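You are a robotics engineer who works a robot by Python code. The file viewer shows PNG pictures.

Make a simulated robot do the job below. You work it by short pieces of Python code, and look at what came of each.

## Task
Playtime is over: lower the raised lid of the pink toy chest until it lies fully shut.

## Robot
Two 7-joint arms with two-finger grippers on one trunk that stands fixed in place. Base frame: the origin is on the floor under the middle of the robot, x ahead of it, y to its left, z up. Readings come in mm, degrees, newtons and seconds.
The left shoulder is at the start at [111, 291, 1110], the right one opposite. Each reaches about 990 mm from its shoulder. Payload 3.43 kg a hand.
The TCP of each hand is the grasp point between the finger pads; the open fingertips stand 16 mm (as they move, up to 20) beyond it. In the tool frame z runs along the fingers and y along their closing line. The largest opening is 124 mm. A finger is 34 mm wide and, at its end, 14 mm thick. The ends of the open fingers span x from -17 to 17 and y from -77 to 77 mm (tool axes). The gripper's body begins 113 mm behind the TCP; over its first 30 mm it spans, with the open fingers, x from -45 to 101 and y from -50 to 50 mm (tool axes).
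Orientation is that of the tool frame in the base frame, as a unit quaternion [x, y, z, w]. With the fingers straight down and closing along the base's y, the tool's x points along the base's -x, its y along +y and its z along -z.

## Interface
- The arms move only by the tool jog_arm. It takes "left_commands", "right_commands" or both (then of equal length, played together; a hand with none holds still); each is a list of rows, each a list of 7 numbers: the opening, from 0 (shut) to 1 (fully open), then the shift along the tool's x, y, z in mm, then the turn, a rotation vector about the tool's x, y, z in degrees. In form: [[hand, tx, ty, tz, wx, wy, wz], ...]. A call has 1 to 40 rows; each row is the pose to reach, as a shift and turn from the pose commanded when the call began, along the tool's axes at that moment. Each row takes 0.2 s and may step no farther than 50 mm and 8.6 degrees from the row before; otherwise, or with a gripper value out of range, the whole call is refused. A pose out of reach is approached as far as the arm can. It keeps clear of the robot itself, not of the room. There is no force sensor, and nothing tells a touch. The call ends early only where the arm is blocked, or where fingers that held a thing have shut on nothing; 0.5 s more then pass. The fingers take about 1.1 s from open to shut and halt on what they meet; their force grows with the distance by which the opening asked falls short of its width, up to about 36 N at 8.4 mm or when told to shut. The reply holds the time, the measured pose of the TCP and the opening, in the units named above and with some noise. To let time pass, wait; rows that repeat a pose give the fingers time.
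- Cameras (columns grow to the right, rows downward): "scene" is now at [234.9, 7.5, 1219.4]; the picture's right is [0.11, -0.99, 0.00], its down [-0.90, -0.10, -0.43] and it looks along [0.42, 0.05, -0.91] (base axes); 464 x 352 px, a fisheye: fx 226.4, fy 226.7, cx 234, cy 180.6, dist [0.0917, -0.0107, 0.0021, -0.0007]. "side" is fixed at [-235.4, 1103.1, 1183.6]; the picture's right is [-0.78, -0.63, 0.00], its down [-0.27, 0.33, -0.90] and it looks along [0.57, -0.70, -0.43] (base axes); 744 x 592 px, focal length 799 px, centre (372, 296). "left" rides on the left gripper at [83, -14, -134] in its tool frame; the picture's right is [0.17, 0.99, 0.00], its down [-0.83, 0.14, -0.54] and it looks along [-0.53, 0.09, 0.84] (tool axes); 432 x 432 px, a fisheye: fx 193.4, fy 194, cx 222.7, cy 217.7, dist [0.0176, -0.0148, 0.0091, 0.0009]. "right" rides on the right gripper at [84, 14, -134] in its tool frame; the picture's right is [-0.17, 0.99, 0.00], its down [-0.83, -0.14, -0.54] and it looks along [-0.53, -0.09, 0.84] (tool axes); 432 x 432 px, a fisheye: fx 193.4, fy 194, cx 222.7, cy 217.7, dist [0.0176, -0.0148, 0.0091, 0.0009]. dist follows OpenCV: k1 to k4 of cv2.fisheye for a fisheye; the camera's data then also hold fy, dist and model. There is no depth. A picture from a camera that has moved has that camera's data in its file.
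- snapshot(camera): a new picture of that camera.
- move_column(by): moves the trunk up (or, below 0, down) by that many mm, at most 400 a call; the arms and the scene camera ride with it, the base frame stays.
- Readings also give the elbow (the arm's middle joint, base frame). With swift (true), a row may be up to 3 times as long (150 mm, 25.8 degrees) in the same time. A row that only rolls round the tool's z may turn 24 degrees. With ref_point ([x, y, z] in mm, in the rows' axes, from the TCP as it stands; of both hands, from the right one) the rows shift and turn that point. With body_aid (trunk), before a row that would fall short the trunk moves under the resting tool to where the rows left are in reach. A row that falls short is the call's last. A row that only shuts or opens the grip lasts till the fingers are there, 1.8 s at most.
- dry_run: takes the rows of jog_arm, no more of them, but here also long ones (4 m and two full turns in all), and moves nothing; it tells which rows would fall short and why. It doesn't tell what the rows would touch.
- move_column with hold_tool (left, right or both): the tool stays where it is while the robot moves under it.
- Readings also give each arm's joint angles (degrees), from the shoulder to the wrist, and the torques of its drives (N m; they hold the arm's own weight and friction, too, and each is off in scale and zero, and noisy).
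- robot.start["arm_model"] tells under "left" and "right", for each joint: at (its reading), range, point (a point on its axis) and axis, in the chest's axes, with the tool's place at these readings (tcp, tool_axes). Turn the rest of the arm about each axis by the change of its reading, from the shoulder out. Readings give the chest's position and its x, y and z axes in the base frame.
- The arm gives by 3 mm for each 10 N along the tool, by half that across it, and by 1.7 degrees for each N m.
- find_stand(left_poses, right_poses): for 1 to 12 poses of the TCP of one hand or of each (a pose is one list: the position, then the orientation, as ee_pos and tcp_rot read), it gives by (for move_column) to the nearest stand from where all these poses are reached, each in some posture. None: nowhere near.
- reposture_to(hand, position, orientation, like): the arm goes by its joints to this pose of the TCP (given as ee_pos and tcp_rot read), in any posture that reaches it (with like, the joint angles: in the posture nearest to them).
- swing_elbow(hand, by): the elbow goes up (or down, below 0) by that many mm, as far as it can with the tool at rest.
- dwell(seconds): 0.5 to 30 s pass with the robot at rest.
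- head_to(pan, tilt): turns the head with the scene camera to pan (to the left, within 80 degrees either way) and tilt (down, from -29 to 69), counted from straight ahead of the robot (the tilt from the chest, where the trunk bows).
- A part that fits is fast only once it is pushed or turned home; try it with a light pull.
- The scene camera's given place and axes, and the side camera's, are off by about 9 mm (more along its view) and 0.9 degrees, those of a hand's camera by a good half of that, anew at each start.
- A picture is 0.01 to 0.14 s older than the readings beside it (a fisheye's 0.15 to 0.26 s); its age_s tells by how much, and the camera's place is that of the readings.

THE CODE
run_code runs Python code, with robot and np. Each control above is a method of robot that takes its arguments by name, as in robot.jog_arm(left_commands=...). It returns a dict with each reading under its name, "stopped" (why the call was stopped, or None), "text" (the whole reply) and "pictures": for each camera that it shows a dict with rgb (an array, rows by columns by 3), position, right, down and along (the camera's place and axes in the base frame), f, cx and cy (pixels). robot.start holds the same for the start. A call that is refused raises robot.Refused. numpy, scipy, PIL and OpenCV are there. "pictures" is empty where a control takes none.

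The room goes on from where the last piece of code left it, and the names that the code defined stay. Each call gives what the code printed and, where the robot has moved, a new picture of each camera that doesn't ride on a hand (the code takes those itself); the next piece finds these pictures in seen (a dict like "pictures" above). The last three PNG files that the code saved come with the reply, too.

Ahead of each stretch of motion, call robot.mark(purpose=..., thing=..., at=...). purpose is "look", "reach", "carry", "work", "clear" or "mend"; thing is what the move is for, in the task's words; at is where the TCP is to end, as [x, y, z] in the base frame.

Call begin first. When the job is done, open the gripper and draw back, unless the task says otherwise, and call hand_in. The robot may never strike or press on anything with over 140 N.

Request:
begin()

```text
The code runs in /workdir/runs/start0.
time_s: 0.0
left_ee_pos: [420.0, 572.4, 935.9]
left_tcp_rot: [0.0, 1.0, 0.001, 0.001]
left_gripper_width: 123.8
left_joint angles: [37.4, 126.6, -6.9, 117.9, -65.3, 28.8, 122.1]
left_joint torques: [6.91, 23.81, 11.23, -5.7, -0.02, -0.01, 0.06]
left_elbow: [142.0, 601.6, 1336.2]
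right_ee_pos: [540.8, -401.0, 905.8]
right_tcp_rot: [0.0, 1.0, 0.0, 0.0]
right_gripper_width: 124.0
right_joint angles: [-3.0, 133.7, 39.3, 113.0, -67.4, 25.0, 147.0]
right_joint torques: [18.86, 8.64, 7.82, -3.91, -0.07, 0.0, -0.04]
right_elbow: [311.7, -550.3, 1310.0]
trunk travel left (down, up): [-259.0, 332.0]
chest position: [95.0, -0.0, 1121.8]
chest axes: [[0.793, -0.0002, -0.6092], [0.0002, 1.0, 0.0], [0.6092, -0.0001, 0.793]]
head pan, tilt: [6.6, 64.8]
at 0 s; pictures: scene, side
```

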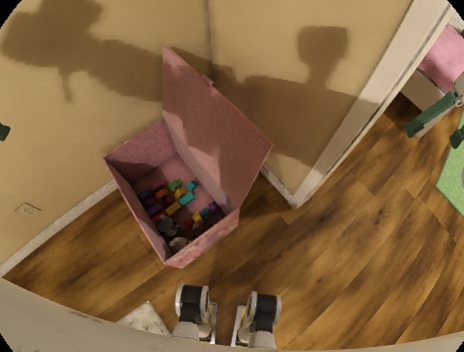

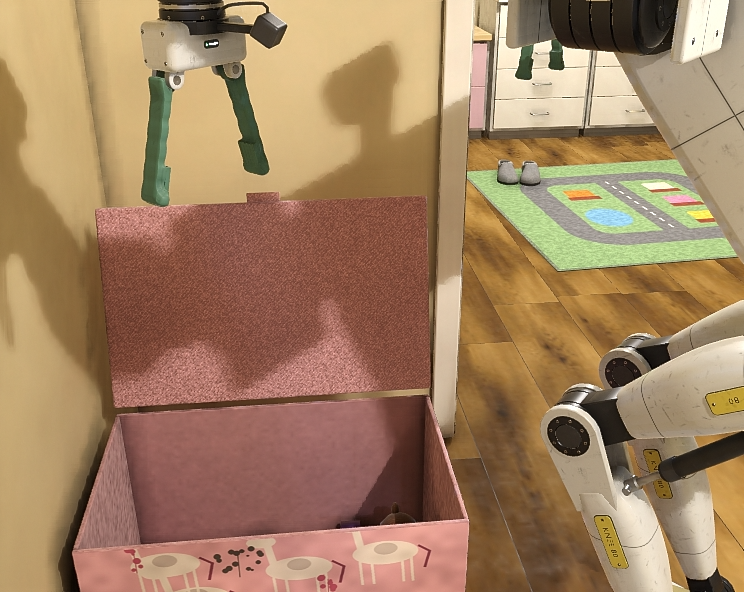

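```python
from PIL import Image
import cv2
print(robot.start.keys())
P=robot.start['pictures']
for k,v in P.items():
    print(k,{a:b for a,b in v.items() if a!='rgb'})
print(robot.start['arm_model'])
Image.fromarray(P['scene']['rgb']).crop((80,20,320,290)).resize((1200,1350),Image.BICUBIC).save('a.png')
Image.fromarray(P['side']['rgb']).crop((50,160,500,592)).resize((1350,1296),Image.BICUBIC).save('b.png')
r=robot.snapshot(camera='left');
L0=r['pictures']['left']
print({a:b for a,b in L0.items() if a!='rgb'})
r=robot.snapshot(camera='right');
R0=r['pictures']['right']
Image.fromarray(np.hstack([L0['rgb'],R0['rgb']])).resize((1728,864),Image.BICUBIC).save('c.png')
```

```text
dict_keys(['stopped', 'text', 'time_s', 'left_ee_pos', 'left_tcp_rot', 'left_gripper_width', 'left_joint angles', 'left_joint torques', 'left_elbow', 'right_ee_pos', 'right_tcp_rot', 'right_gripper_width', 'right_joint angles', 'right_joint torques', 'right_elbow', 'trunk travel left (down, up)', 'chest position', 'chest axes', 'head pan, tilt', 'pictures', 'arm_model'])
scene {'position': array([ 234.9,    7.5, 1219.4]), 'right': array([ 0.114 , -0.9935,  0.    ]), 'down': array([-0.8991, -0.1031, -0.4254]), 'along': array([ 0.4227,  0.0485, -0.905 ]), 'f': 226.4, 'cx': 234.0, 'cy': 180.6, 'fy': 226.7, 'dist': array([ 0.0917, -0.0107,  0.0021, -0.0007]), 'model': 'fisheye', 'age_s': 0.174}
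right {'position': array([ 457.6, -385.4, 1039. ]), 'right': array([1.664e-01, 9.861e-01, 6.000e-04]), 'down': array([ 0.8304, -0.1405,  0.5393]), 'along': array([ 0.5318, -0.0892, -0.8421]), 'f': 193.4, 'cx': 222.7, 'cy': 217.7, 'fy': 194.0, 'dist': array([ 0.0176, -0.0148,  0.0091,  0.0009]), 'model': 'fisheye', 'age_s': 0.175}
left {'position': array([ 337.5,  558.4, 1070.6]), 'right': array([-1.649e-01,  9.863e-01,  4.000e-04]), 'down': array([0.8305, 0.1386, 0.5395]), 'along': array([ 0.5321,  0.0893, -0.842 ]), 'f': 193.4, 'cx': 222.7, 'cy': 217.7, 'fy': 194.0, 'dist': array([ 0.0176, -0.0148,  0.0091,  0.0009]), 'model': 'fisheye', 'age_s': 0.228}
side {'position': array([-235.4, 1103.1, 1183.6]), 'right': array([-0.7795, -0.6264,  0.    ]), 'down': array([-0.2672,  0.3325, -0.9044]), 'along': array([ 0.5665, -0.705 , -0.4266]), 'f': 798.9, 'cx': 372.0, 'cy': 296.0, 'age_s': 0.115}
{'left': {'at': [37.45, 126.65, -6.94, 117.93, -65.27, 28.77, 122.08], 'range': [[-66.0, 170.0], [-23.0, 147.0], [-147.0, 147.0], [2.0, 144.0], [-84.0, 84.0], [-115.0, 115.0], [-172.0, 172.0]], 'point': [[20.0, 216.0, 0.0], [20.0, 291.0, 0.0], [-21.9, 383.6, 54.7], [-92.5, 602.0, 199.3], [162.5, 540.1, 287.5], [221.6, 572.8, 244.2], [255.1, 572.8, 200.6]], 'axis': [[0.0, -1.0, 0.0], [0.7939, 0.0, 0.608], [0.3629, -0.8023, -0.4739], [0.3883, 0.5925, -0.7058], [-0.0761, -0.7426, -0.6654], [-0.6718, 0.5313, -0.5162], [-0.6093, 0.0, 0.793]], 'slides': [False, False, False, False, False, False, False], 'tcp': [370.9, 572.8, 49.9], 'tool_axes': [[-0.793, 0.0003, -0.6093], [0.0002, 1.0, 0.0002], [0.6093, 0.0, -0.793]]}, 'right': {'at': [-2.96, 133.7, 39.27, 113.04, -67.41, 25.02, 146.98], 'range': [[-66.0, 170.0], [-23.0, 147.0], [-147.0, 147.0], [2.0, 144.0], [-84.0, 84.0], [-115.0, 115.0], [-172.0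, 172.0]], 'point': [[20.0, -216.1, 0.0], [20.0, -291.0, 0.0], [24.1, -374.4, 79.7], [59.3, -555.1, 278.9], [268.1, -382.5, 335.8], [335.0, -401.1, 295.5], [368.5, -401.1, 251.9]], 'axis': [[0.0, -1.0, 0.0], [-0.9987, 0.0, 0.0516], [0.0357, -0.7229, 0.69], [-0.6033, 0.5349, 0.5916], [0.3446, -0.4941, 0.7982], [0.4324, 0.8383, 0.3322], [0.6093, -0.0001, -0.7929]], 'slides': [False, False, False, False, False, False, False], 'tcp': [484.3, -401.1, 101.2], 'tool_axes': [[-0.7929, 0.0004, -0.6093], [0.0004, 1.0, 0.0002], [0.6093, -0.0001, -0.7929]]}}
{'position': array([ 337.5,  558.4, 1070.6]), 'right': array([-1.649e-01,  9.863e-01,  4.000e-04]), 'down': array([0.8305, 0.1386, 0.5395]), 'along': array([ 0.5321,  0.0893, -0.842 ]), 'f': 193.4, 'cx': 222.7, 'cy': 217.7, 'fy': 194.0, 'dist': array([ 0.0176, -0.0148,  0.0091,  0.0009]), 'model': 'fisheye', 'age_s': 0.228}
at 0 s; pictures: a.png, b.png, c.png
```

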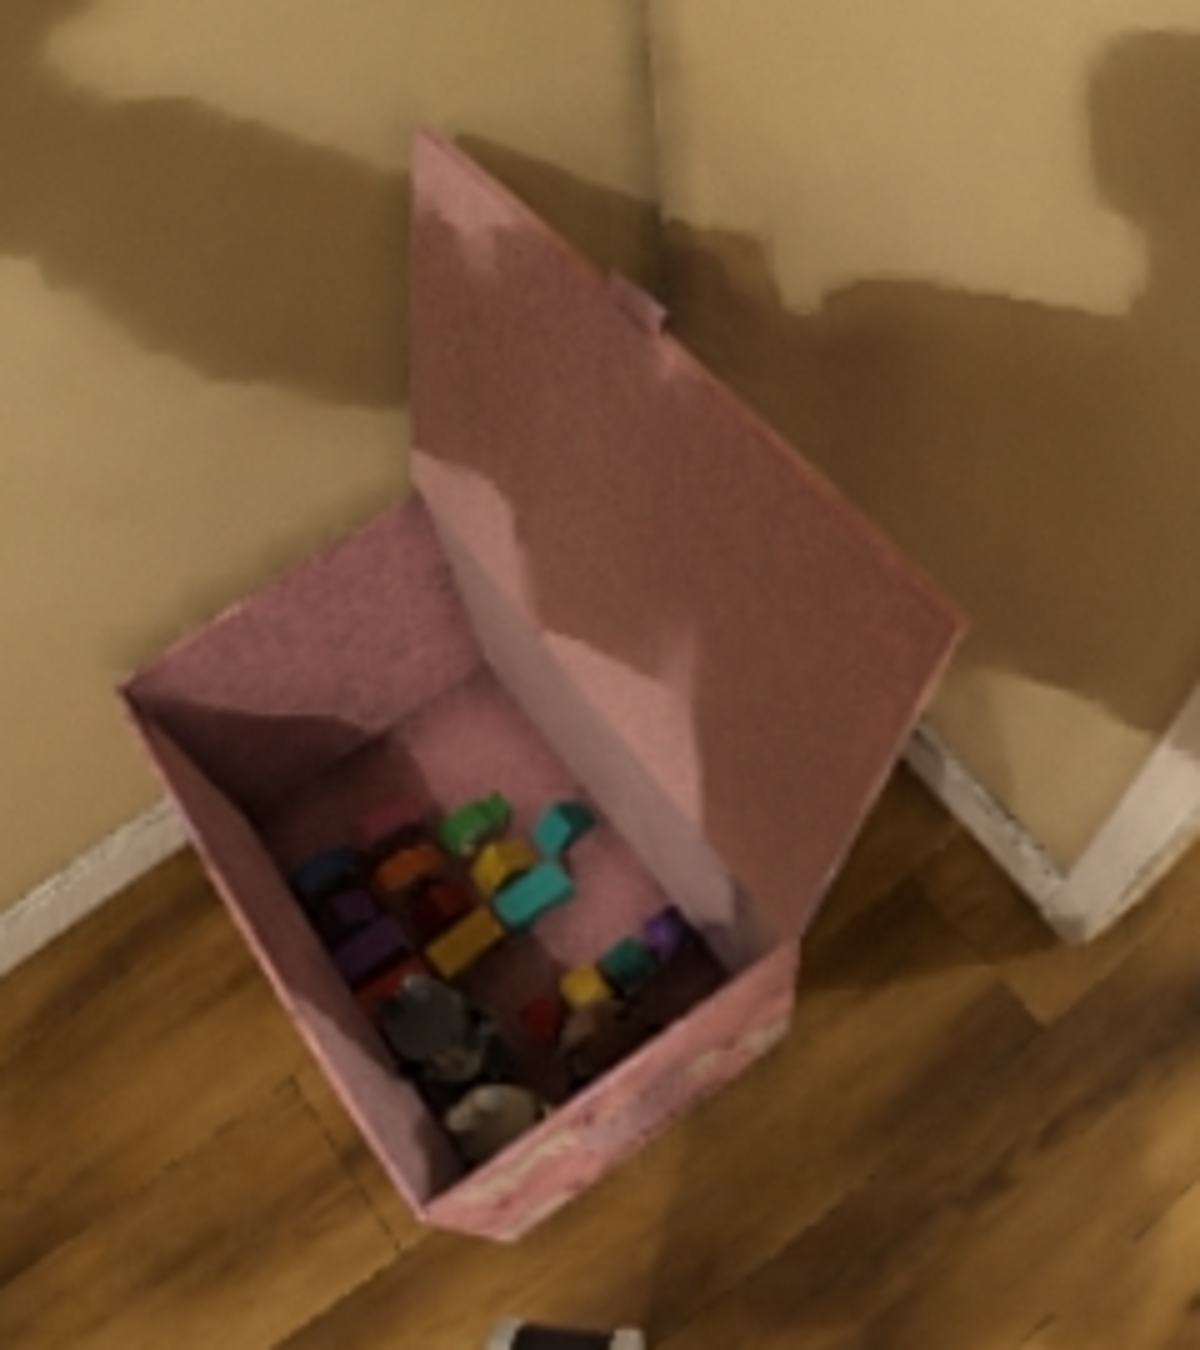

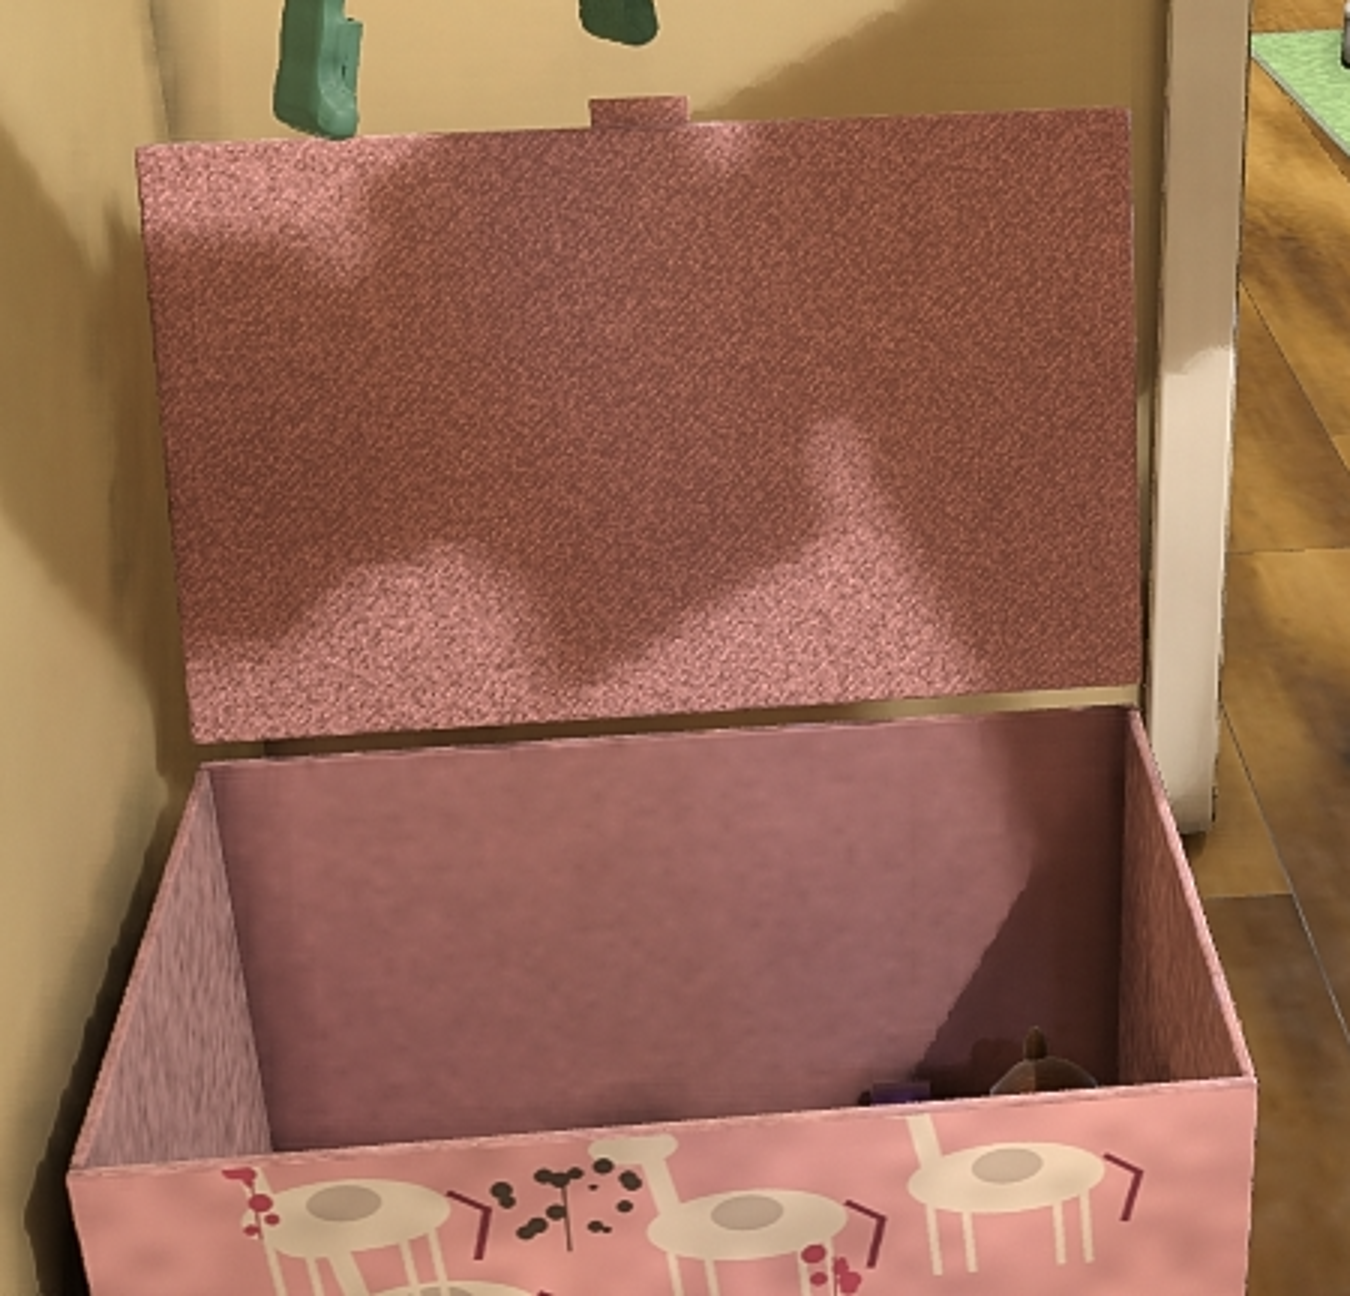

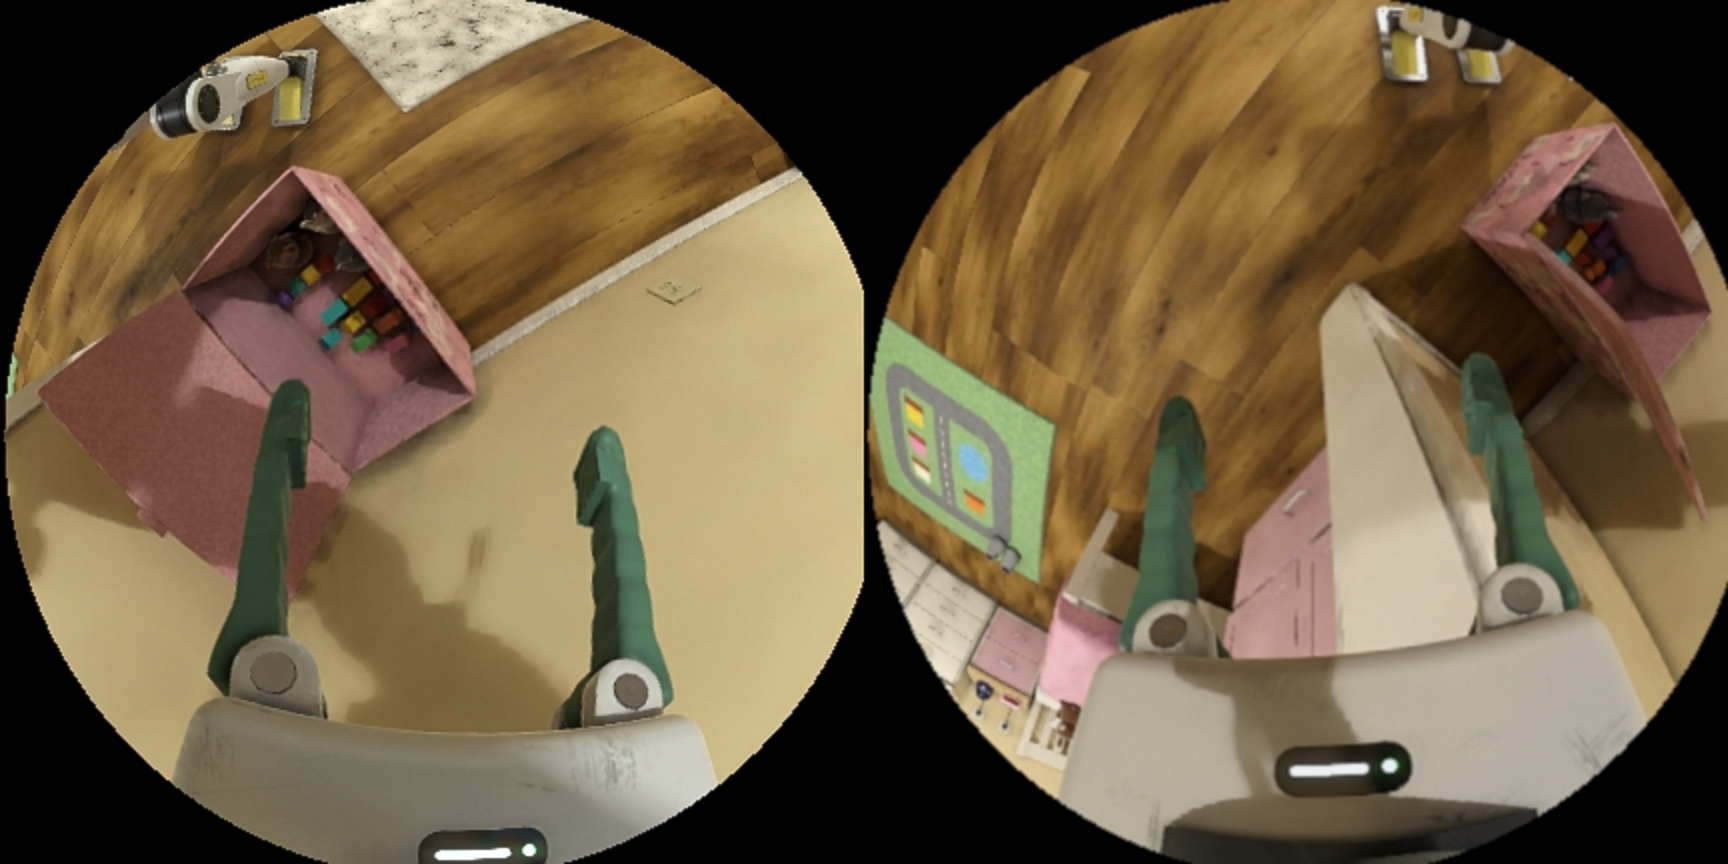

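```python
from scipy.spatial.transform import Rotation as Rot
from scipy.optimize import least_squares
def proj(c,X):
    X=np.atleast_2d(np.array(X,float))
    d=X-c['position']
    x=d@c['right'];y=d@c['down'];z=d@c['along']
    if c.get('model')=='fisheye':
        r=np.hypot(x,y);th=np.arctan2(r,z);k=c['dist']
        td=th*(1+k[0]*th**2+k[1]*th**4+k[2]*th**6+k[3]*th**8)
        return np.stack([c['cx']+c['f']*td*x/r,c['cy']+c['fy']*td*y/r],1)
    return np.stack([c['cx']+c['f']*x/z,c['cy']+c['f']*y/z],1)
def ray(c,uv):
    u,v=uv
    if c.get('model')=='fisheye':
        x=(u-c['cx'])/c['f'];y=(v-c['cy'])/c['fy'];td=np.hypot(x,y);k=c['dist'];th=td
        for i in range(50): th=td/(1+k[0]*th**2+k[1]*th**4+k[2]*th**6+k[3]*th**8)
        d=np.sin(th)*(x*c['right']+y*c['down'])/td+np.cos(th)*c['along']
    else:
        d=(u-c['cx'])/c['f']*c['right']+(v-c['cy'])/c['f']*c['down']+c['along']
    return d/np.linalg.norm(d)
def tri(obs):
    A=np.zeros((3,3));b=np.zeros(3)
    for c,uv in obs:
        d=ray(c,uv);M=np.eye(3)-np.outer(d,d);A+=M;b+=M@c['position']
    X=np.linalg.solve(A,b)
    return X,[np.round(np.linalg.norm(np.cross(X-c['position'],ray(c,uv))),1) for c,uv in obs]
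sd=lambda x,y:('side',(50+x/3-.5,160+y/3-.5))
sc=lambda x,y:('scene',(80+x/5-.5,20+y/5-.5))
lf=lambda x,y:('left',(x/2-.5,y/2-.5))
rt=lambda x,y:('right',((x-864)/2-.5,y/2-.5))
C={'side':P['side'],'scene':P['scene'],'left':L0,'right':R0}
O={'lid_top_far':[sd(137,146),sc(418,128),lf(292,603),rt(1706,521)],
'lid_top_near':[sd(1130,108),sc(968,622),lf(39,396)],
'rim_front_far':[sd(68,1172),sc(118,690),lf(475,397),rt(1711,311)],
'rim_front_near':[sd(1257,1078),sc(422,1218),lf(295,166),rt(1615,124)],
'rim_back_near':[sd(1137,706),sc(800,940),lf(183,289),rt(1464,229)],
'rim_back_far':[sd(200,764),sc(422,492),lf(352,474)],
'lid_bot_far':[sd(194,744),sc(413,478)],
'tab_far':[sd(589,99),sc(613,270),lf(164,537)],
'tab_near':[sd(688,96),sc(667,314),lf(138,514)],
}
X={}
for k,o in O.items():
    X[k],e=tri([(C[n],uv) for n,uv in o]);print(k,X[k].round(1),e)
def crop(c,box,s,name):
    Image.fromarray(c['rgb']).crop(box).resize(((box[2]-box[0])*s,(box[3]-box[1])*s),Image.BICUBIC).save(name)
crop(R0,(280,50,432,280),6,'a.png')
crop(L0,(0,70,250,320),5,'b.png')
crop(P['side'],(225,175,305,225),14,'c.png')
```

```text
lid_top_far [1003.3  365.4  713.1] [np.float64(11.6), np.float64(24.6), np.float64(23.9), np.float64(10.3)]
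lid_top_near [585.7 -60.1 718.6] [np.float64(12.0), np.float64(3.7), np.float64(8.9)]
rim_front_far [685.7 680.3 344.8] [np.float64(11.1), np.float64(22.5), np.float64(4.0), np.float64(14.2)]
rim_front_near [266.4 267.  344.2] [np.float64(16.6), np.float64(13.8), np.float64(5.0), np.float64(11.4)]
rim_back_near [534.6 -35.7 287.1] [np.float64(25.6), np.float64(55.9), np.float64(8.6), np.float64(57.3)]
rim_back_far [921.9 433.1 366.2] [np.float64(14.6), np.float64(14.3), np.float64(2.5)]
lid_bot_far [920.9 438.1 384.2] [np.float64(16.6), np.float64(16.6)]
tab_far [810.4 175.1 743. ] [np.float64(8.1), np.float64(9.8), np.float64(5.0)]
tab_near [770.8 133.2 742.1] [np.float64(9.2), np.float64(10.1), np.float64(5.5)]
at 0 s; pictures: a.png, b.png, c.png
```

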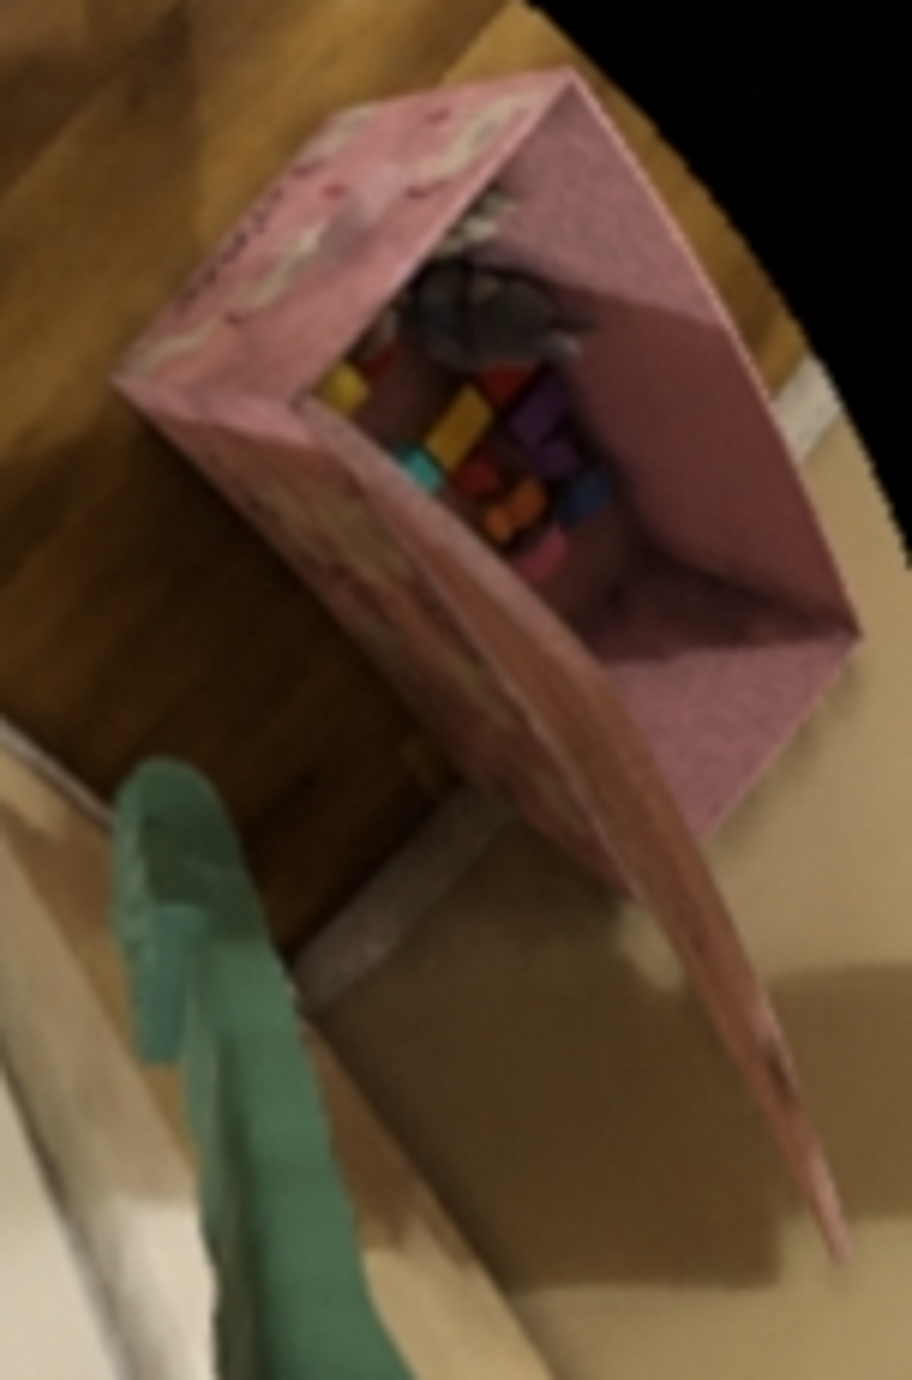

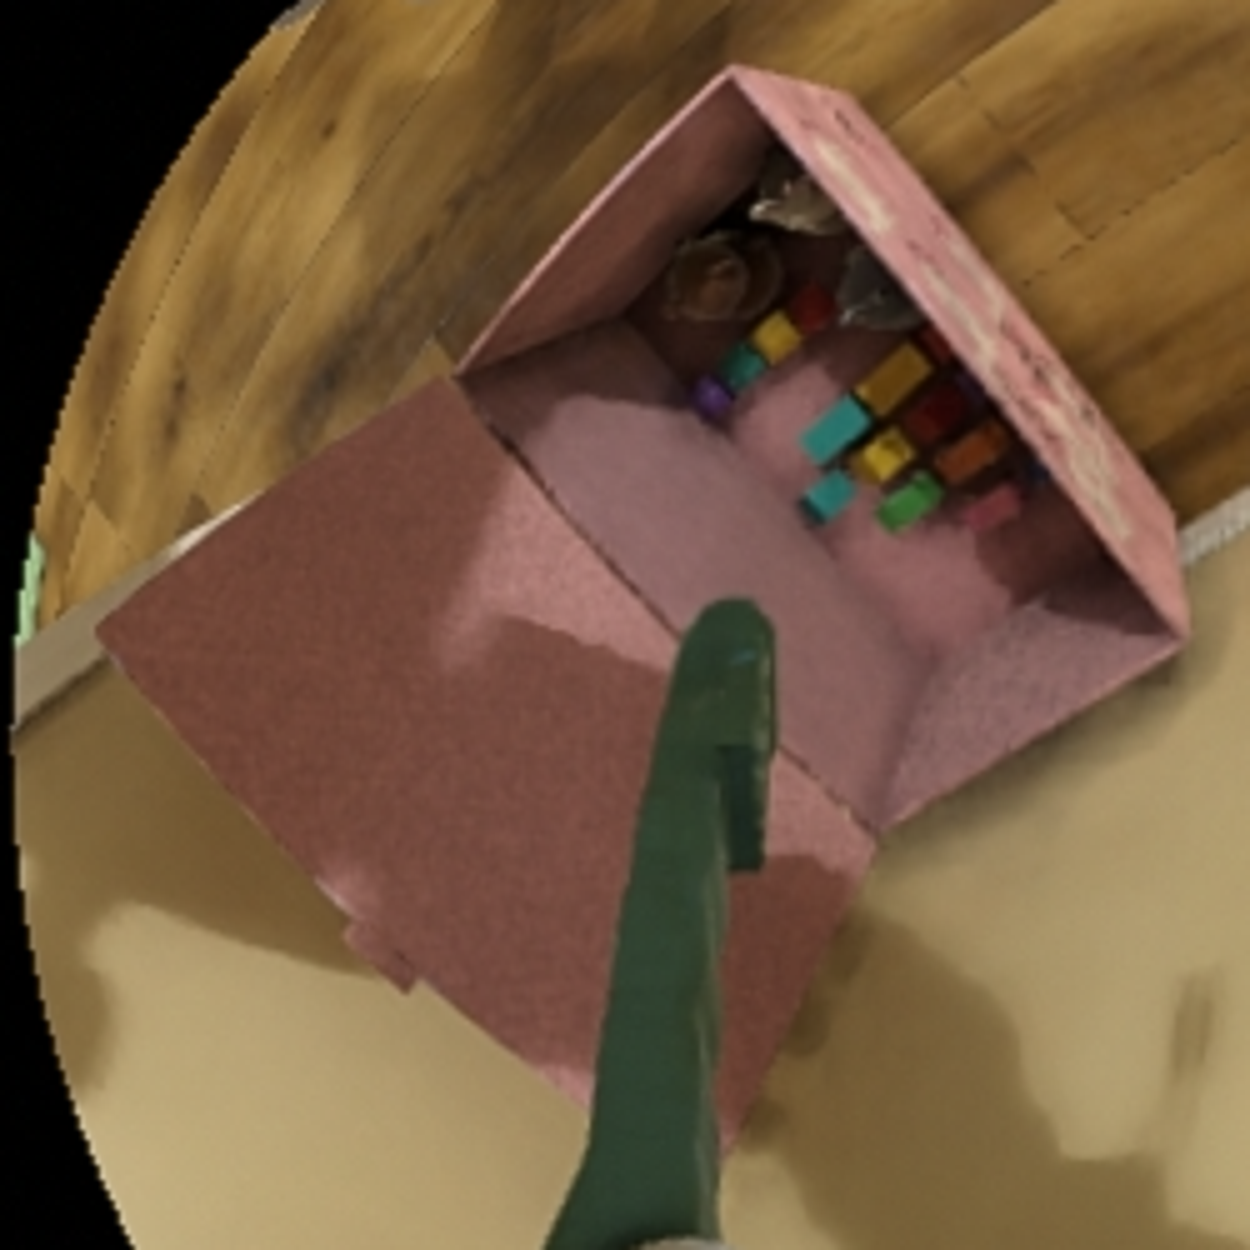

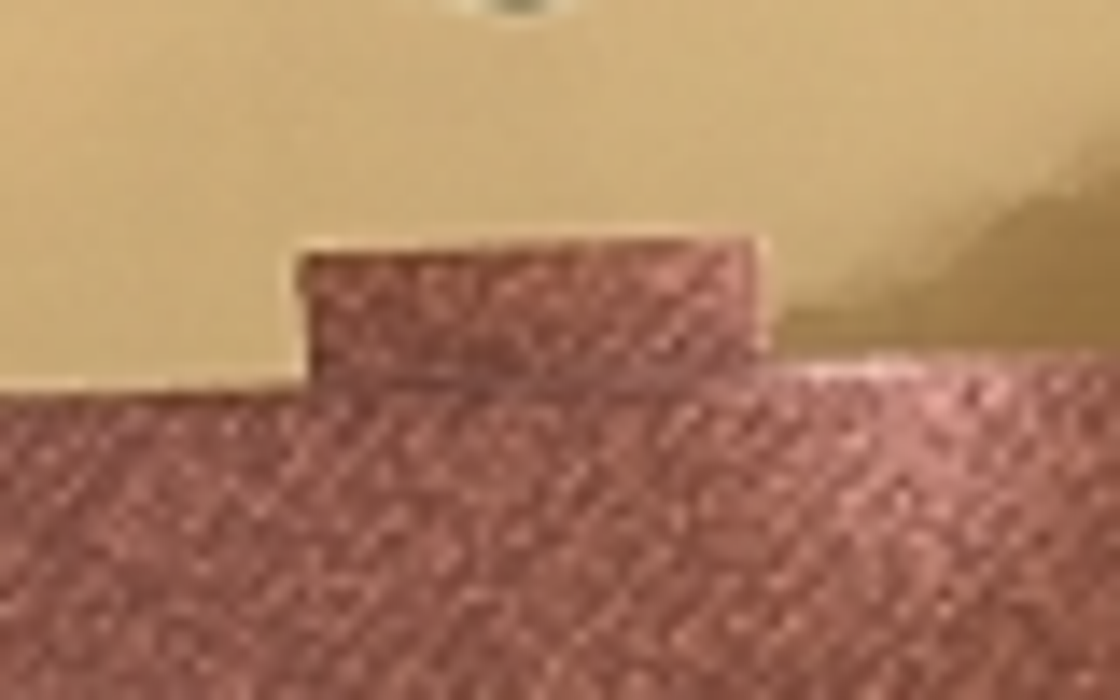

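```python
rt6=lambda x,y:('right',(280+x/6-.5,50+y/6-.5))
lf5=lambda x,y:('left',(0+x/5-.5,70+y/5-.5))
s1=lambda x,y:('side',(x-.5,y-.5))
O={'lid_top_far':[sd(137,146),sc(416,130),rt6(850,1262)],
'lid_top_near':[sd(1130,110),sc(963,628),lf5(95,628),rt6(606,672)],
'rim_front_far':[sd(68,1174),sc(118,690),lf5(1188,640),rt6(862,637)],
'rim_front_near':[sd(1257,1082),sc(422,1218),lf5(733,65),rt6(572,68)],
'rim_back_near':[sd(1137,706),sc(800,942),lf5(456,372),rt6(283,404)],
'rim_back_far':[sd(200,764),sc(420,492),lf5(880,836)],
'lid_bot_far':[sd(194,744),sc(413,478),lf5(880,846)],
'lid_bot_near':[sd(1141,683),lf5(448,374)],
'tab_far':[sd(589,99),sc(613,270),lf5(408,994)],
'tab_near':[sd(688,96),sc(667,314),lf5(343,934)],
'bot_back_near':[rt6(112,380),sc(790,1035)],
'bot_front_near':[rt6(330,110),sc(512,1243),lf5(848,92)],
'bot_front_far':[lf5(1174,515)],
}
def model(p):
    cx,cy,yaw,W,D,H,ang,Lw,Ll,bf,bz,tw,tl,tf=p[:14]
    a=np.array([np.cos(yaw),np.sin(yaw),0]) # along hinge toward far
    f=np.array([-np.sin(yaw),np.cos(yaw),0]) # toward front
    z=np.array([0,0,1.]);o=np.array([cx,cy,0]) # back middle
    u=np.cos(ang)*f+np.sin(ang)*z; n=-np.sin(ang)*f+np.cos(ang)*z
    M={}
    for s,nm in((1,'far'),(-1,'near')):
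        M['rim_front_'+nm]=o+s*W/2*a+D*f+H*z
        M['rim_back_'+nm]=o+s*W/2*a+H*z
        M['bot_front_'+nm]=o+s*W/2*a+D*f
        M['bot_back_'+nm]=o+s*W/2*a
        b=o+bf*f+(H+bz)*z
        M['lid_bot_'+nm]=b+s*Lw/2*a
        M['lid_top_'+nm]=b+s*Lw/2*a+Ll*u
        M['tab_'+nm]=b+s*tw/2*a+(Ll+tl)*u+tf*n
    return M
def adj(c,q):
    c=dict(c);R=Rot.from_rotvec(np.radians(q[3:6]))
    c['position']=c['position']+q[:3]
    for k in('right','down','along'):c[k]=R.apply(c[k])
    return c
names=['side','scene','left','right']
sig={'side':(8,.6),'scene':(8,.6),'left':(4,.35),'right':(4,.35)}
def res(p,verb=False):
    M=model(p);r=[]
    CC={n:adj(C[n],p[14+6*i:20+6*i]) for i,n in enumerate(names)}
    for k,o in O.items():
        for n,uv in o:
            e=proj(CC[n],M[k])[0]-uv
            if verb:print(k,n,e.round(1))
            r+=list(e/.7)
    for i,n in enumerate(names):
        q=p[14+6*i:20+6*i];r+=list(q[:3]/sig[n][0])+list(q[3:]/sig[n][1])
    return np.array(r)
p0=np.r_[720,220,np.radians(45),590,340,350,np.radians(105),600,350,0,10,60,20,0,np.zeros(24)]
s=least_squares(res,p0,loss='soft_l1');res(s.x,True)
np.set_printoptions(suppress=True,precision=2,linewidth=150)
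print(s.x[:14],np.degrees(s.x[[2,6]]));print(s.x[14:].reshape(4,6))
print(np.sqrt(np.diag(np.linalg.inv(s.jac.T@s.jac)))[:14])
for k,v in model(s.x).items():print(k,v.round(0))
CC={n:adj(C[n],s.x[14+6*i:20+6*i]) for i,n in enumerate(names)}
for h in('left','right'):
    p=np.array(robot.start[h+'_ee_pos'])
    print(h,proj(CC['side'],[p+[0,69,-16],p+[0,-69,-16]]),proj(C['side'],[p+[0,69,-16],p+[0,-69,-16]]))
def onz(c,uv,z=0):
    d=ray(c,uv);return c['position']+d*(z-c['position'][2])/d[2]
for nm,o in dict(wallR_a=sc(905,765),wallR_end=sc(1075,945),wallL_a=sc(190,842),wallL_b=sc(0,975),corner=rt6(295,975),wl=rt6(465,780),wr=rt6(0,712),wl2=lf(475,350),wl3=lf(795,168),wend=rt(1355,284)).items():
    print(nm,onz(CC[o[0]],o[1]).round(0))
```

```text
lid_top_far side [-0.4  0.7]
lid_top_far scene [ 0.1 -0.3]
lid_top_far right [0.1 0.1]
lid_top_near side [-0.2 -0.3]
lid_top_near scene [-1.1 -0.5]
lid_top_near left [ 0.1 -0.7]
lid_top_near right [-0.1  0.8]
rim_front_far side [-0.1  0.2]
rim_front_far scene [-0.5 -0.4]
rim_front_far left [0.6 0.3]
rim_front_far right [0.4 0. ]
rim_front_near side [-0.4 -0. ]
rim_front_near scene [1.  0.4]
rim_front_near left [ 0.1 -0.2]
rim_front_near right [-0.9 -0.5]
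rim_back_near side [ 0.  -0.2]
rim_back_near scene [-0.2  0.2]
rim_back_near left [-0.5  0.3]
rim_back_near right [ 0.4 -0.3]
rim_back_far side [0.4 0.1]
rim_back_far scene [ 1.2 -0. ]
rim_back_far left [ 0.  -0.2]
lid_bot_far side [-0.3 -0.4]
lid_bot_far scene [0.4 0.7]
lid_bot_far left [ 0.3 -0.1]
lid_bot_near side [0.  0.4]
lid_bot_near left [-0.9 -0.1]
tab_far side [ 0.7 -0. ]
tab_far scene [ 0.  -0.2]
tab_far left [ 0.2 -0.2]
tab_near side [ 0.5 -0.3]
tab_near scene [-0.   0.4]
tab_near left [0.1 0.1]
bot_back_near right [-0.9 -1. ]
bot_back_near scene [-0.6  0. ]
bot_front_near right [0.3 0.4]
bot_front_near scene [ 0.2 -0.1]
bot_front_near left [-0.1  0.6]
bot_front_far left [-0.5 -0.2]
[731.55 213.61   0.78 597.79 363.48 331.66   1.83 599.81 370.76   6.46  20.27  59.29  18.7    2.48] [ 44.78 104.81]
[[  3.05   6.69  -4.26   0.31  -0.18  -0.06]
 [  5.43   2.07 -13.01  -1.08   0.58  -0.32]
 [ -2.92   0.65  -1.51  -0.12   0.19  -0.  ]
 [  0.53  -3.06   2.79  -0.02   0.24   0.19]]
[4.84 4.39 0.   3.23 2.37 3.97 0.01 3.37 2.69 3.58 2.73 1.94 1.36 3.32]
rim_front_far [688. 682. 332.]
rim_back_far [944. 424. 332.]
bot_front_far [688. 682.   0.]
bot_back_far [944. 424.   0.]
lid_bot_far [940. 429. 352.]
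lid_top_far [1007.  362.  710.]
tab_far [820. 167. 728.]
rim_front_near [263. 261. 332.]
rim_back_near [519.   3. 332.]
bot_front_near [263. 261.   0.]
bot_back_near [519.   3.   0.]
lid_bot_near [514.   7. 352.]
lid_top_near [581. -60. 710.]
tab_near [778. 125. 728.]
left [[160.71 201.39]
 [259.29 170.48]] [[153.17 207.01]
 [252.83 176.12]]
right [[524.27  78.38]
 [556.65  68.75]] [[520.91  83.78]
 [553.5   74.22]]
wallR_a [ 860. -104.    0.]
wallR_end [ 656. -313.    0.]
wallL_a [657. 749.   0.]
wallL_b [453. 960.   0.]
corner [1184.  235.    0.]
wl [959. 440.   0.]
wr [ 833. -121.    0.]
wl2 [698. 703.   0.]
wl3 [-211. 1627.    0.]
wend [ 656. -301.    0.]
at 0 s; pictures: none, as the robot has not moved
```

```python
pm=s.x.copy()
yaw=pm[2];A=np.array([np.cos(yaw),np.sin(yaw),0]);F=np.array([-np.sin(yaw),np.cos(yaw),0]);Z=np.array([0,0,1.]);O0=np.array([pm[0],pm[1],0])
def cf(X): 
    d=np.array(X)-O0;return np.array([d@A,d@F,d@Z])
Hn=O0-4*F+344*Z
M=model(pm);tab=(M['tab_far']+M['tab_near'])/2
def un(deg):
    t=np.radians(deg);return np.cos(t)*F+np.sin(t)*Z,-np.sin(t)*F+np.cos(t)*Z
u,n=un(104.8);print('tab rel',(tab-Hn)@u,(tab-Hn)@n)
def pose(deg,beta,r=388,off=-7,sgn=1,al=0):
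    u,n=un(deg);b=np.radians(beta)
    z=-np.cos(b)*u+np.sin(b)*A;x=sgn*(np.cos(b)*A+np.sin(b)*u);y=np.cross(z,x)
    return Hn+r*u+off*n+al*A,Rot.from_matrix(np.stack([x,y,z],1))
pl=lambda p:[float(v) for v in np.r_[p[0],p[1].as_quat()]]
for sgn in(1,-1):
  for beta in(0,15,30,45,60):
    try:
        r=robot.find_stand(left_poses=[pl(pose(105,beta,r=440,sgn=sgn))]+[pl(pose(d,beta,sgn=sgn)) for d in(105,90,75,60,45,30,15,0)]+[pl(pose(0,beta,r=440,sgn=sgn))])
        print(sgn,beta,r['text'])
    except Exception as e:print(sgn,beta,e)
print('knee L',tri([(CC['side'],(585,425)),(CC['scene'],(192,305)),(CC['left'],(92,53))]))
print('knee R',tri([(CC['side'],(632,363)),(CC['scene'],(264,312))]))
```

```text
tab rel 394.44695363923654 -9.597413661660063
1 0 by: None
1 15 by: None
1 30 by: None
1 45 by: None
1 60 by: None
-1 0 by: None
-1 15 by: None
-1 30 by: None
-1 45 by: None
-1 60 by: None
knee L (array([154.57, 111.43, 477.5 ]), [np.float64(2.8), np.float64(8.3), np.float64(8.9)])
knee R (array([159.24, -99.09, 486.09]), [np.float64(8.7), np.float64(8.7)])
at 0 s; pictures: scene, side
```

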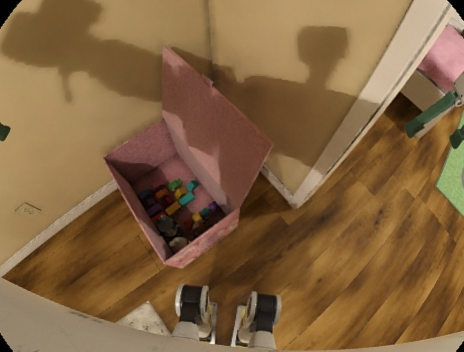

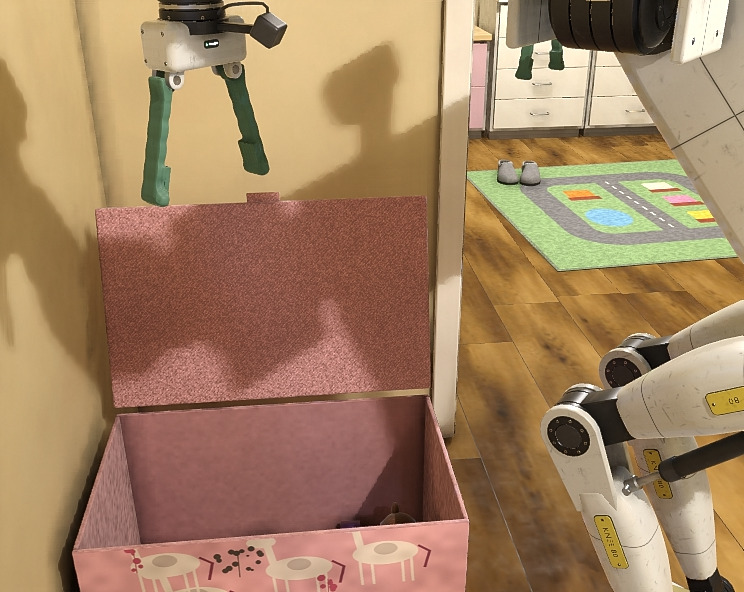

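```python
import time
t=time.time()
for sgn in(1,-1):
  for beta in(0,30,45,60,75):
    out=[]
    for d in(105,90,60,30,15,0):
        r=robot.find_stand(left_poses=[pl(pose(d,beta,sgn=sgn,r=394))])
        out.append(r.get('by'))
    print(sgn,beta,out,time.time()-t)
print(r)
```

```text
1 0 [None, -100.0, 0.0, 0.0, -200.0, -200.0] 1.0820424556732178
1 30 [None, 0.0, 0.0, 0.0, -100.0, -200.0] 2.198277711868286
1 45 [0.0, 0.0, 0.0, 0.0, -100.0, -200.0] 3.334522247314453
1 60 [-100.0, 0.0, 0.0, 0.0, -100.0, -200.0] 4.422983646392822
1 75 [-100.0, 0.0, 0.0, 0.0, -100.0, -200.0] 5.639984607696533
-1 0 [None, -100.0, 0.0, 0.0, -200.0, -200.0] 6.76506495475769
-1 30 [None, 0.0, 0.0, 0.0, -100.0, -200.0] 7.955005168914795
-1 45 [0.0, 0.0, 0.0, 0.0, -100.0, -200.0] 9.114109516143799
-1 60 [-100.0, 0.0, 0.0, 0.0, -100.0, -200.0] 10.159277200698853
-1 75 [-100.0, 0.0, 0.0, 0.0, -100.0, -200.0] 11.156255006790161
{'stopped': None, 'text': 'by: -200.0', 'by': -200.0, 'pictures': {}}
at 0 s; pictures: scene, side
```

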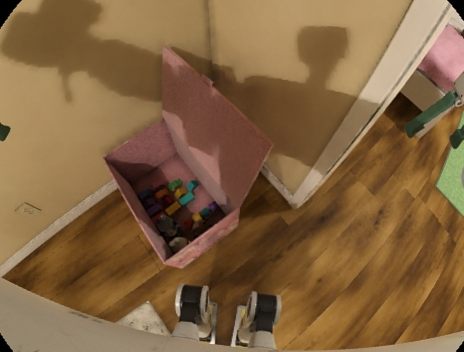

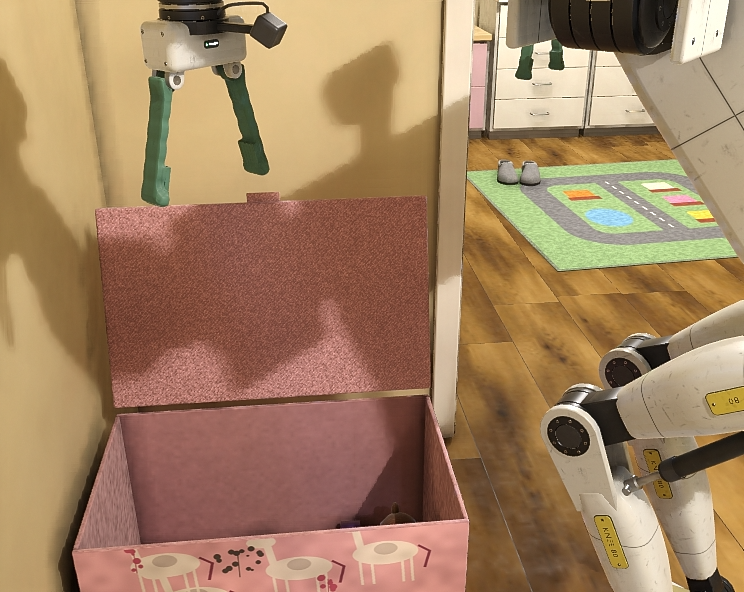

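```python
for beta in(35,40,45,50,55,60,65,70,80):
    out=[]
    for r_ in(394,410,430,450):
        r=robot.find_stand(left_poses=[pl(pose(105,beta,r=r_)),pl(pose(0,beta,r=394))])
        r2=robot.find_stand(left_poses=[pl(pose(105,beta,r=r_))])
        out.append((r.get('by'),r2.get('by')))
    print(beta,out)
def rows_to(cur,poses,g):
    p0,R0_=cur;rows=[]
    gs=np.broadcast_to(g,len(poses))
    for (p,R),gg in zip(poses,gs):
        rows.append([float(gg)]+[float(v) for v in R0_.inv().apply(p-p0)]+[float(v) for v in (R0_.inv()*R).as_rotvec(degrees=True)])
    return rows
cur=(np.array(robot.start['left_ee_pos']),Rot.from_quat(robot.start['left_tcp_rot']))
for sgn in (1,-1):
  for beta in (45,55):
    r=robot.dry_run(left_commands=rows_to(cur,[pose(105,beta,r=394,sgn=sgn)],1))
    print(sgn,beta,r)
```

```text
35 [(None, None), (None, None), (None, None), (None, None)]
40 [(None, None), (None, None), (None, None), (None, None)]
45 [(None, 0.0), (None, 0.0), (None, 0.0), (None, 0.0)]
50 [(None, 0.0), (None, 0.0), (None, 0.0), (None, 0.0)]
55 [(-100.0, -100.0), (None, 0.0), (None, 0.0), (None, 0.0)]
60 [(-100.0, -100.0), (None, 0.0), (None, 0.0), (None, 0.0)]
65 [(-100.0, -100.0), (-100.0, -100.0), (None, 0.0), (None, 0.0)]
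70 [(-100.0, -100.0), (-100.0, -100.0), (None, 0.0), (None, 0.0)]
80 [(-100.0, -100.0), (-100.0, -100.0), (None, 0.0), (None, 0.0)]
1 45 {'stopped': None, 'text': 'left hand would fall short: row 1 (row 1: joint 2, 5 at its end (1 is at the shoulder); short by 384.0 mm and 91.0 degrees; another posture of the arm reaches the last pose; with body_aid the robot looks for a place from which the rows are in reach)', 'left hand would fall short': 'row 1 (row 1: joint 2, 5 at its end (1 is at the shoulder); short by 384.0 mm and 91.0 degrees; another posture of the arm reaches the last pose; with body_aid the robot looks for a place from which the rows are in reach)', 'pictures': {}}
1 55 {'stopped': None, 'text': 'left hand would fall short: row 1 (row 1: joint 2, 5 at its end (1 is at the shoulder); short by 405.0 mm and 98.0 degrees; another posture of the arm reaches the last pose; with body_aid the robot looks for a place from which the rows are in reach)', 'left hand would fall short': 'row 1 (row 1: joint 2, 5 at its end (1 is at the shoulder); short by 405.0 mm and 98.0 degrees; another posture of the arm reaches the last pose; with body_aid the robot looks for a place from which the rows are in reach)', 'pictures': {}}
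-1 45 {'stopped': None, 'text': 'left hand would fall short: row 1 (row 1: joint 5, 7 at its end (1 is at the shoulder); short by 368.0 mm and 36.0 degrees; another posture of the arm reaches the last pose; with body_aid the robot looks for a place from which the rows are in reach)', 'left hand would fall short': 'row 1 (row 1: joint 5, 7 at its end (1 is at the shoulder); short by 368.0 mm and 36.0 degrees; another posture of the arm reaches the last pose; with body_aid the robot looks for a place from which the rows are in reach)', 'pictures': {}}
-1 55 {'stopped': None, 'text': 'left hand would fall short: row 1 (row 1: joint 5, 7 at its end (1 is at the shoulder); short by 382.0 mm and 42.0 degrees; another posture of the arm reaches the last pose; with body_aid the robot looks for a place from which the rows are in reach)', 'left hand would fall short': 'row 1 (row 1: joint 5, 7 at its end (1 is at the shoulder); short by 382.0 mm and 42.0 degrees; another posture of the arm reaches the last pose; with body_aid the robot looks for a place from which the rows are in reach)', 'pictures': {}}
at 0 s; pictures: scene, side
```

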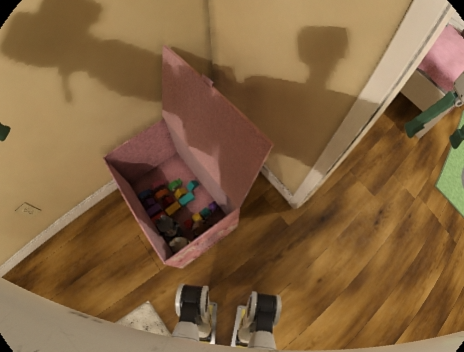

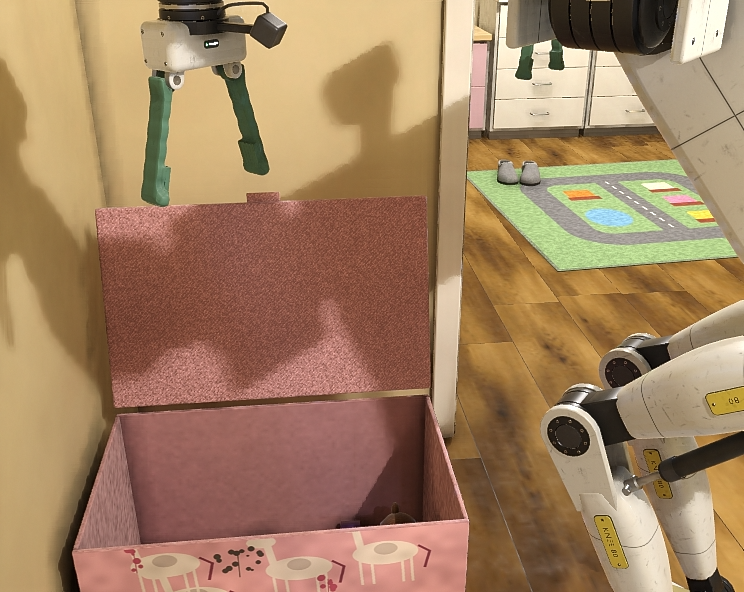

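```python
AM=robot.start['arm_model']
def rotm(ax,t):
    K=np.array([[0,-ax[2],ax[1]],[ax[2],0,-ax[0]],[-ax[1],ax[0],0]]);return np.eye(3)+np.sin(t)*K+(1-np.cos(t))*K@K
AMn={h:{k:np.array(v,float) for k,v in AM[h].items()} for h in AM}
for h in AMn: AMn[h]['axis']/=np.linalg.norm(AMn[h]['axis'],axis=1)[:,None]
def chest_of(r): return np.array(r['chest position']),np.array(r['chest axes']).T
CH0=chest_of(robot.start)
def fk(q,ch,h='left'):
    m=AMn[h];R=ch[1].copy();t=ch[0].copy();pts=[];axs=[]
    for i in range(7):
        pts.append(R@m['point'][i]+t);axs.append(R@m['axis'][i])
        Ri=rotm(m['axis'][i],np.radians(q[i]-m['at'][i]));ti=m['point'][i]-Ri@m['point'][i]
        t=R@ti+t;R=R@Ri
    return R@m['tcp']+t,R@m['tool_axes'].T,np.array(pts),np.array(axs)
q0=np.array(robot.start['left_joint angles']);print(fk(q0,CH0)[:3])
def ik(p,R,q,ch,h='left',it=60,ns=0.0,mar=0):
    m=AMn[h];lo=m['range'][:,0]+mar;hi=m['range'][:,1]-mar;q=np.clip(np.array(q,float),lo,hi);Rm=R.as_matrix()
    for k in range(it):
        pp,RR,pts,axs=fk(q,ch,h)
        e=np.r_[(p-pp)/300,Rot.from_matrix(Rm@RR.T).as_rotvec()]
        if np.linalg.norm(e)<1e-3 and (ns==0 or k>it//2):break
        J=np.vstack([np.cross(axs,pp-pts).T/300,axs.T])
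        for _ in range(2):
            Ji=J.T@np.linalg.inv(J@J.T+.002*np.eye(6));dq=Ji@e
            if ns and k<it//2:
                x=(q-(lo+hi)/2)/((hi-lo)/2);dq+=(np.eye(7)-Ji@J)@(-ns*x**5)
            bl=((q<=lo)&(dq<0))|((q>=hi)&(dq>0))
            if not bl.any():break
            J=J*(~bl)
        dq=np.degrees(dq);dq*=min(1,15/np.abs(dq).max());q=np.clip(q+dq,lo,hi)
    return q,np.linalg.norm(e[:3])*300,np.degrees(np.linalg.norm(e[3:]))
rng=np.random.default_rng(0)
def sols(ps,ch,h='left',n=25):
    m=AMn[h];out=[]
    for i in range(n):
        q,e,a=ik(*ps,rng.uniform(m['range'][:,0],m['range'][:,1]),ch,h,ns=.2)
        if e<2 and a<1 and all(np.abs(q-o).max()>25 for o in out):out.append(q)
    return out
for sgn in(1,-1):
  for beta in(45,60):
    print(sgn,beta)
    for q in sols(pose(105,beta,r=394,sgn=sgn),CH0):print('  ',q.round(0),fk(q,CH0)[2][3].round(0))
print('right')
for beta in(0,30,60):
    print(beta)
    for q in sols(pose(105,beta,r=394),CH0,'right'):print('  ',q.round(0),fk(q,CH0,'right')[2][3].round(0))
```

```text
(array([419.64, 572.55, 935.16]), array([[-1., -0., -0.],
       [-0.,  1., -0.],
       [ 0., -0., -1.]]), array([[ 110.9 ,  216.  , 1109.62],
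       [ 110.92,  291.  , 1109.62],
       [ 111.09,  383.66, 1178.44],
       [ 143.38,  602.18, 1335.91],
       [ 399.32,  540.15, 1250.56],
       [ 419.77,  572.81, 1180.19],
       [ 419.74,  572.75, 1125.21]]))
1 45
   [  96.  -12.  -67.   36.   45.  -95. -139.] [433. 180. 927.]
   [109. -15. -62.  19. -60. -83. -45.] [ 461.  164. 1006.]
   [  96.   -6.  -64.   46.   12.  -99. -110.] [441. 219. 922.]
   [ 98.  -7. -55.  43. -28. -98. -77.] [449. 217. 938.]
1 60
   [109. -23. -93.  11. -66. -68. -26.] [ 435.  111. 1002.]
   [  94.  -15.  -82.   29.   58.  -89. -143.] [416. 160. 913.]
-1 45
   [107. -14. -60.  23. -58. -86. 133.] [461. 173. 998.]
   [ 96.  -6. -59.  47.  -8. -99.  86.] [444. 224. 926.]
   [ 96. -10. -67.  40.  36. -97.  49.] [436. 196. 924.]
   [ 98. -23. -55.  17.  61. -80.  23.] [419. 118. 954.]
-1 60
   [100.  -7. -71.  42. -40. -97. 124.] [450. 211. 944.]
   [ 94. -15. -82.  30.  57. -90.  38.] [417. 163. 913.]
   [ 97.  -4. -80.  49.   5. -99.  85.] [443. 232. 921.]
   [107. -17. -82.  21. -64. -81. 149.] [449. 147. 991.]
right
0
30
   [ 107.  -22.   -1.   10.  -31.  -54. -172.] [ 457. -149. 1014.]
   [ 121.  -21. -135.   18.  -24.   40.  -54.] [ 457. -133. 1046.]
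60
   [100.   5. -81.  58. -18.  -9. -98.] [ 456. -292.  936.]
   [ 115.    3. -114.   59.   -1.   -5.  -69.] [ 484. -281. 1011.]
at 0 s; pictures: none, as the robot has not moved
```

```python
def fs(*ps): return robot.find_stand(left_poses=[pl(p) for p in ps]).get('by')
Rd=Rot.from_quat([0,1,0,0])
print([(z,fs((np.array([200,420,z]),Rd))) for z in range(260,-120,-20)])
def along(d):
    z=np.array(d,float);z/=np.linalg.norm(z);y=np.array([0,1.,0]);x=np.cross(y,z);x/=np.linalg.norm(x);y=np.cross(z,x);return Rot.from_matrix(np.stack([x,y,z],1))
Rf=along([1,0,0])
print([(x,fs((np.array([x,291,950]),Rf))) for x in range(980,1200,20)])
```

```text
[(260, -100.0), (240, -100.0), (220, -100.0), (200, -100.0), (180, -100.0), (160, -200.0), (140, -200.0), (120, -200.0), (100, -200.0), (80, -200.0), (60, -200.0), (40, -200.0), (20, -200.0), (0, -200.0), (-20, -200.0), (-40, -200.0), (-60, None), (-80, None), (-100, None)]
[(980, -100.0), (1000, -200.0), (1020, -200.0), (1040, -200.0), (1060, -200.0), (1080, -200.0), (1100, -200.0), (1120, None), (1140, None), (1160, None), (1180, None)]
at 0 s; pictures: scene, side
```

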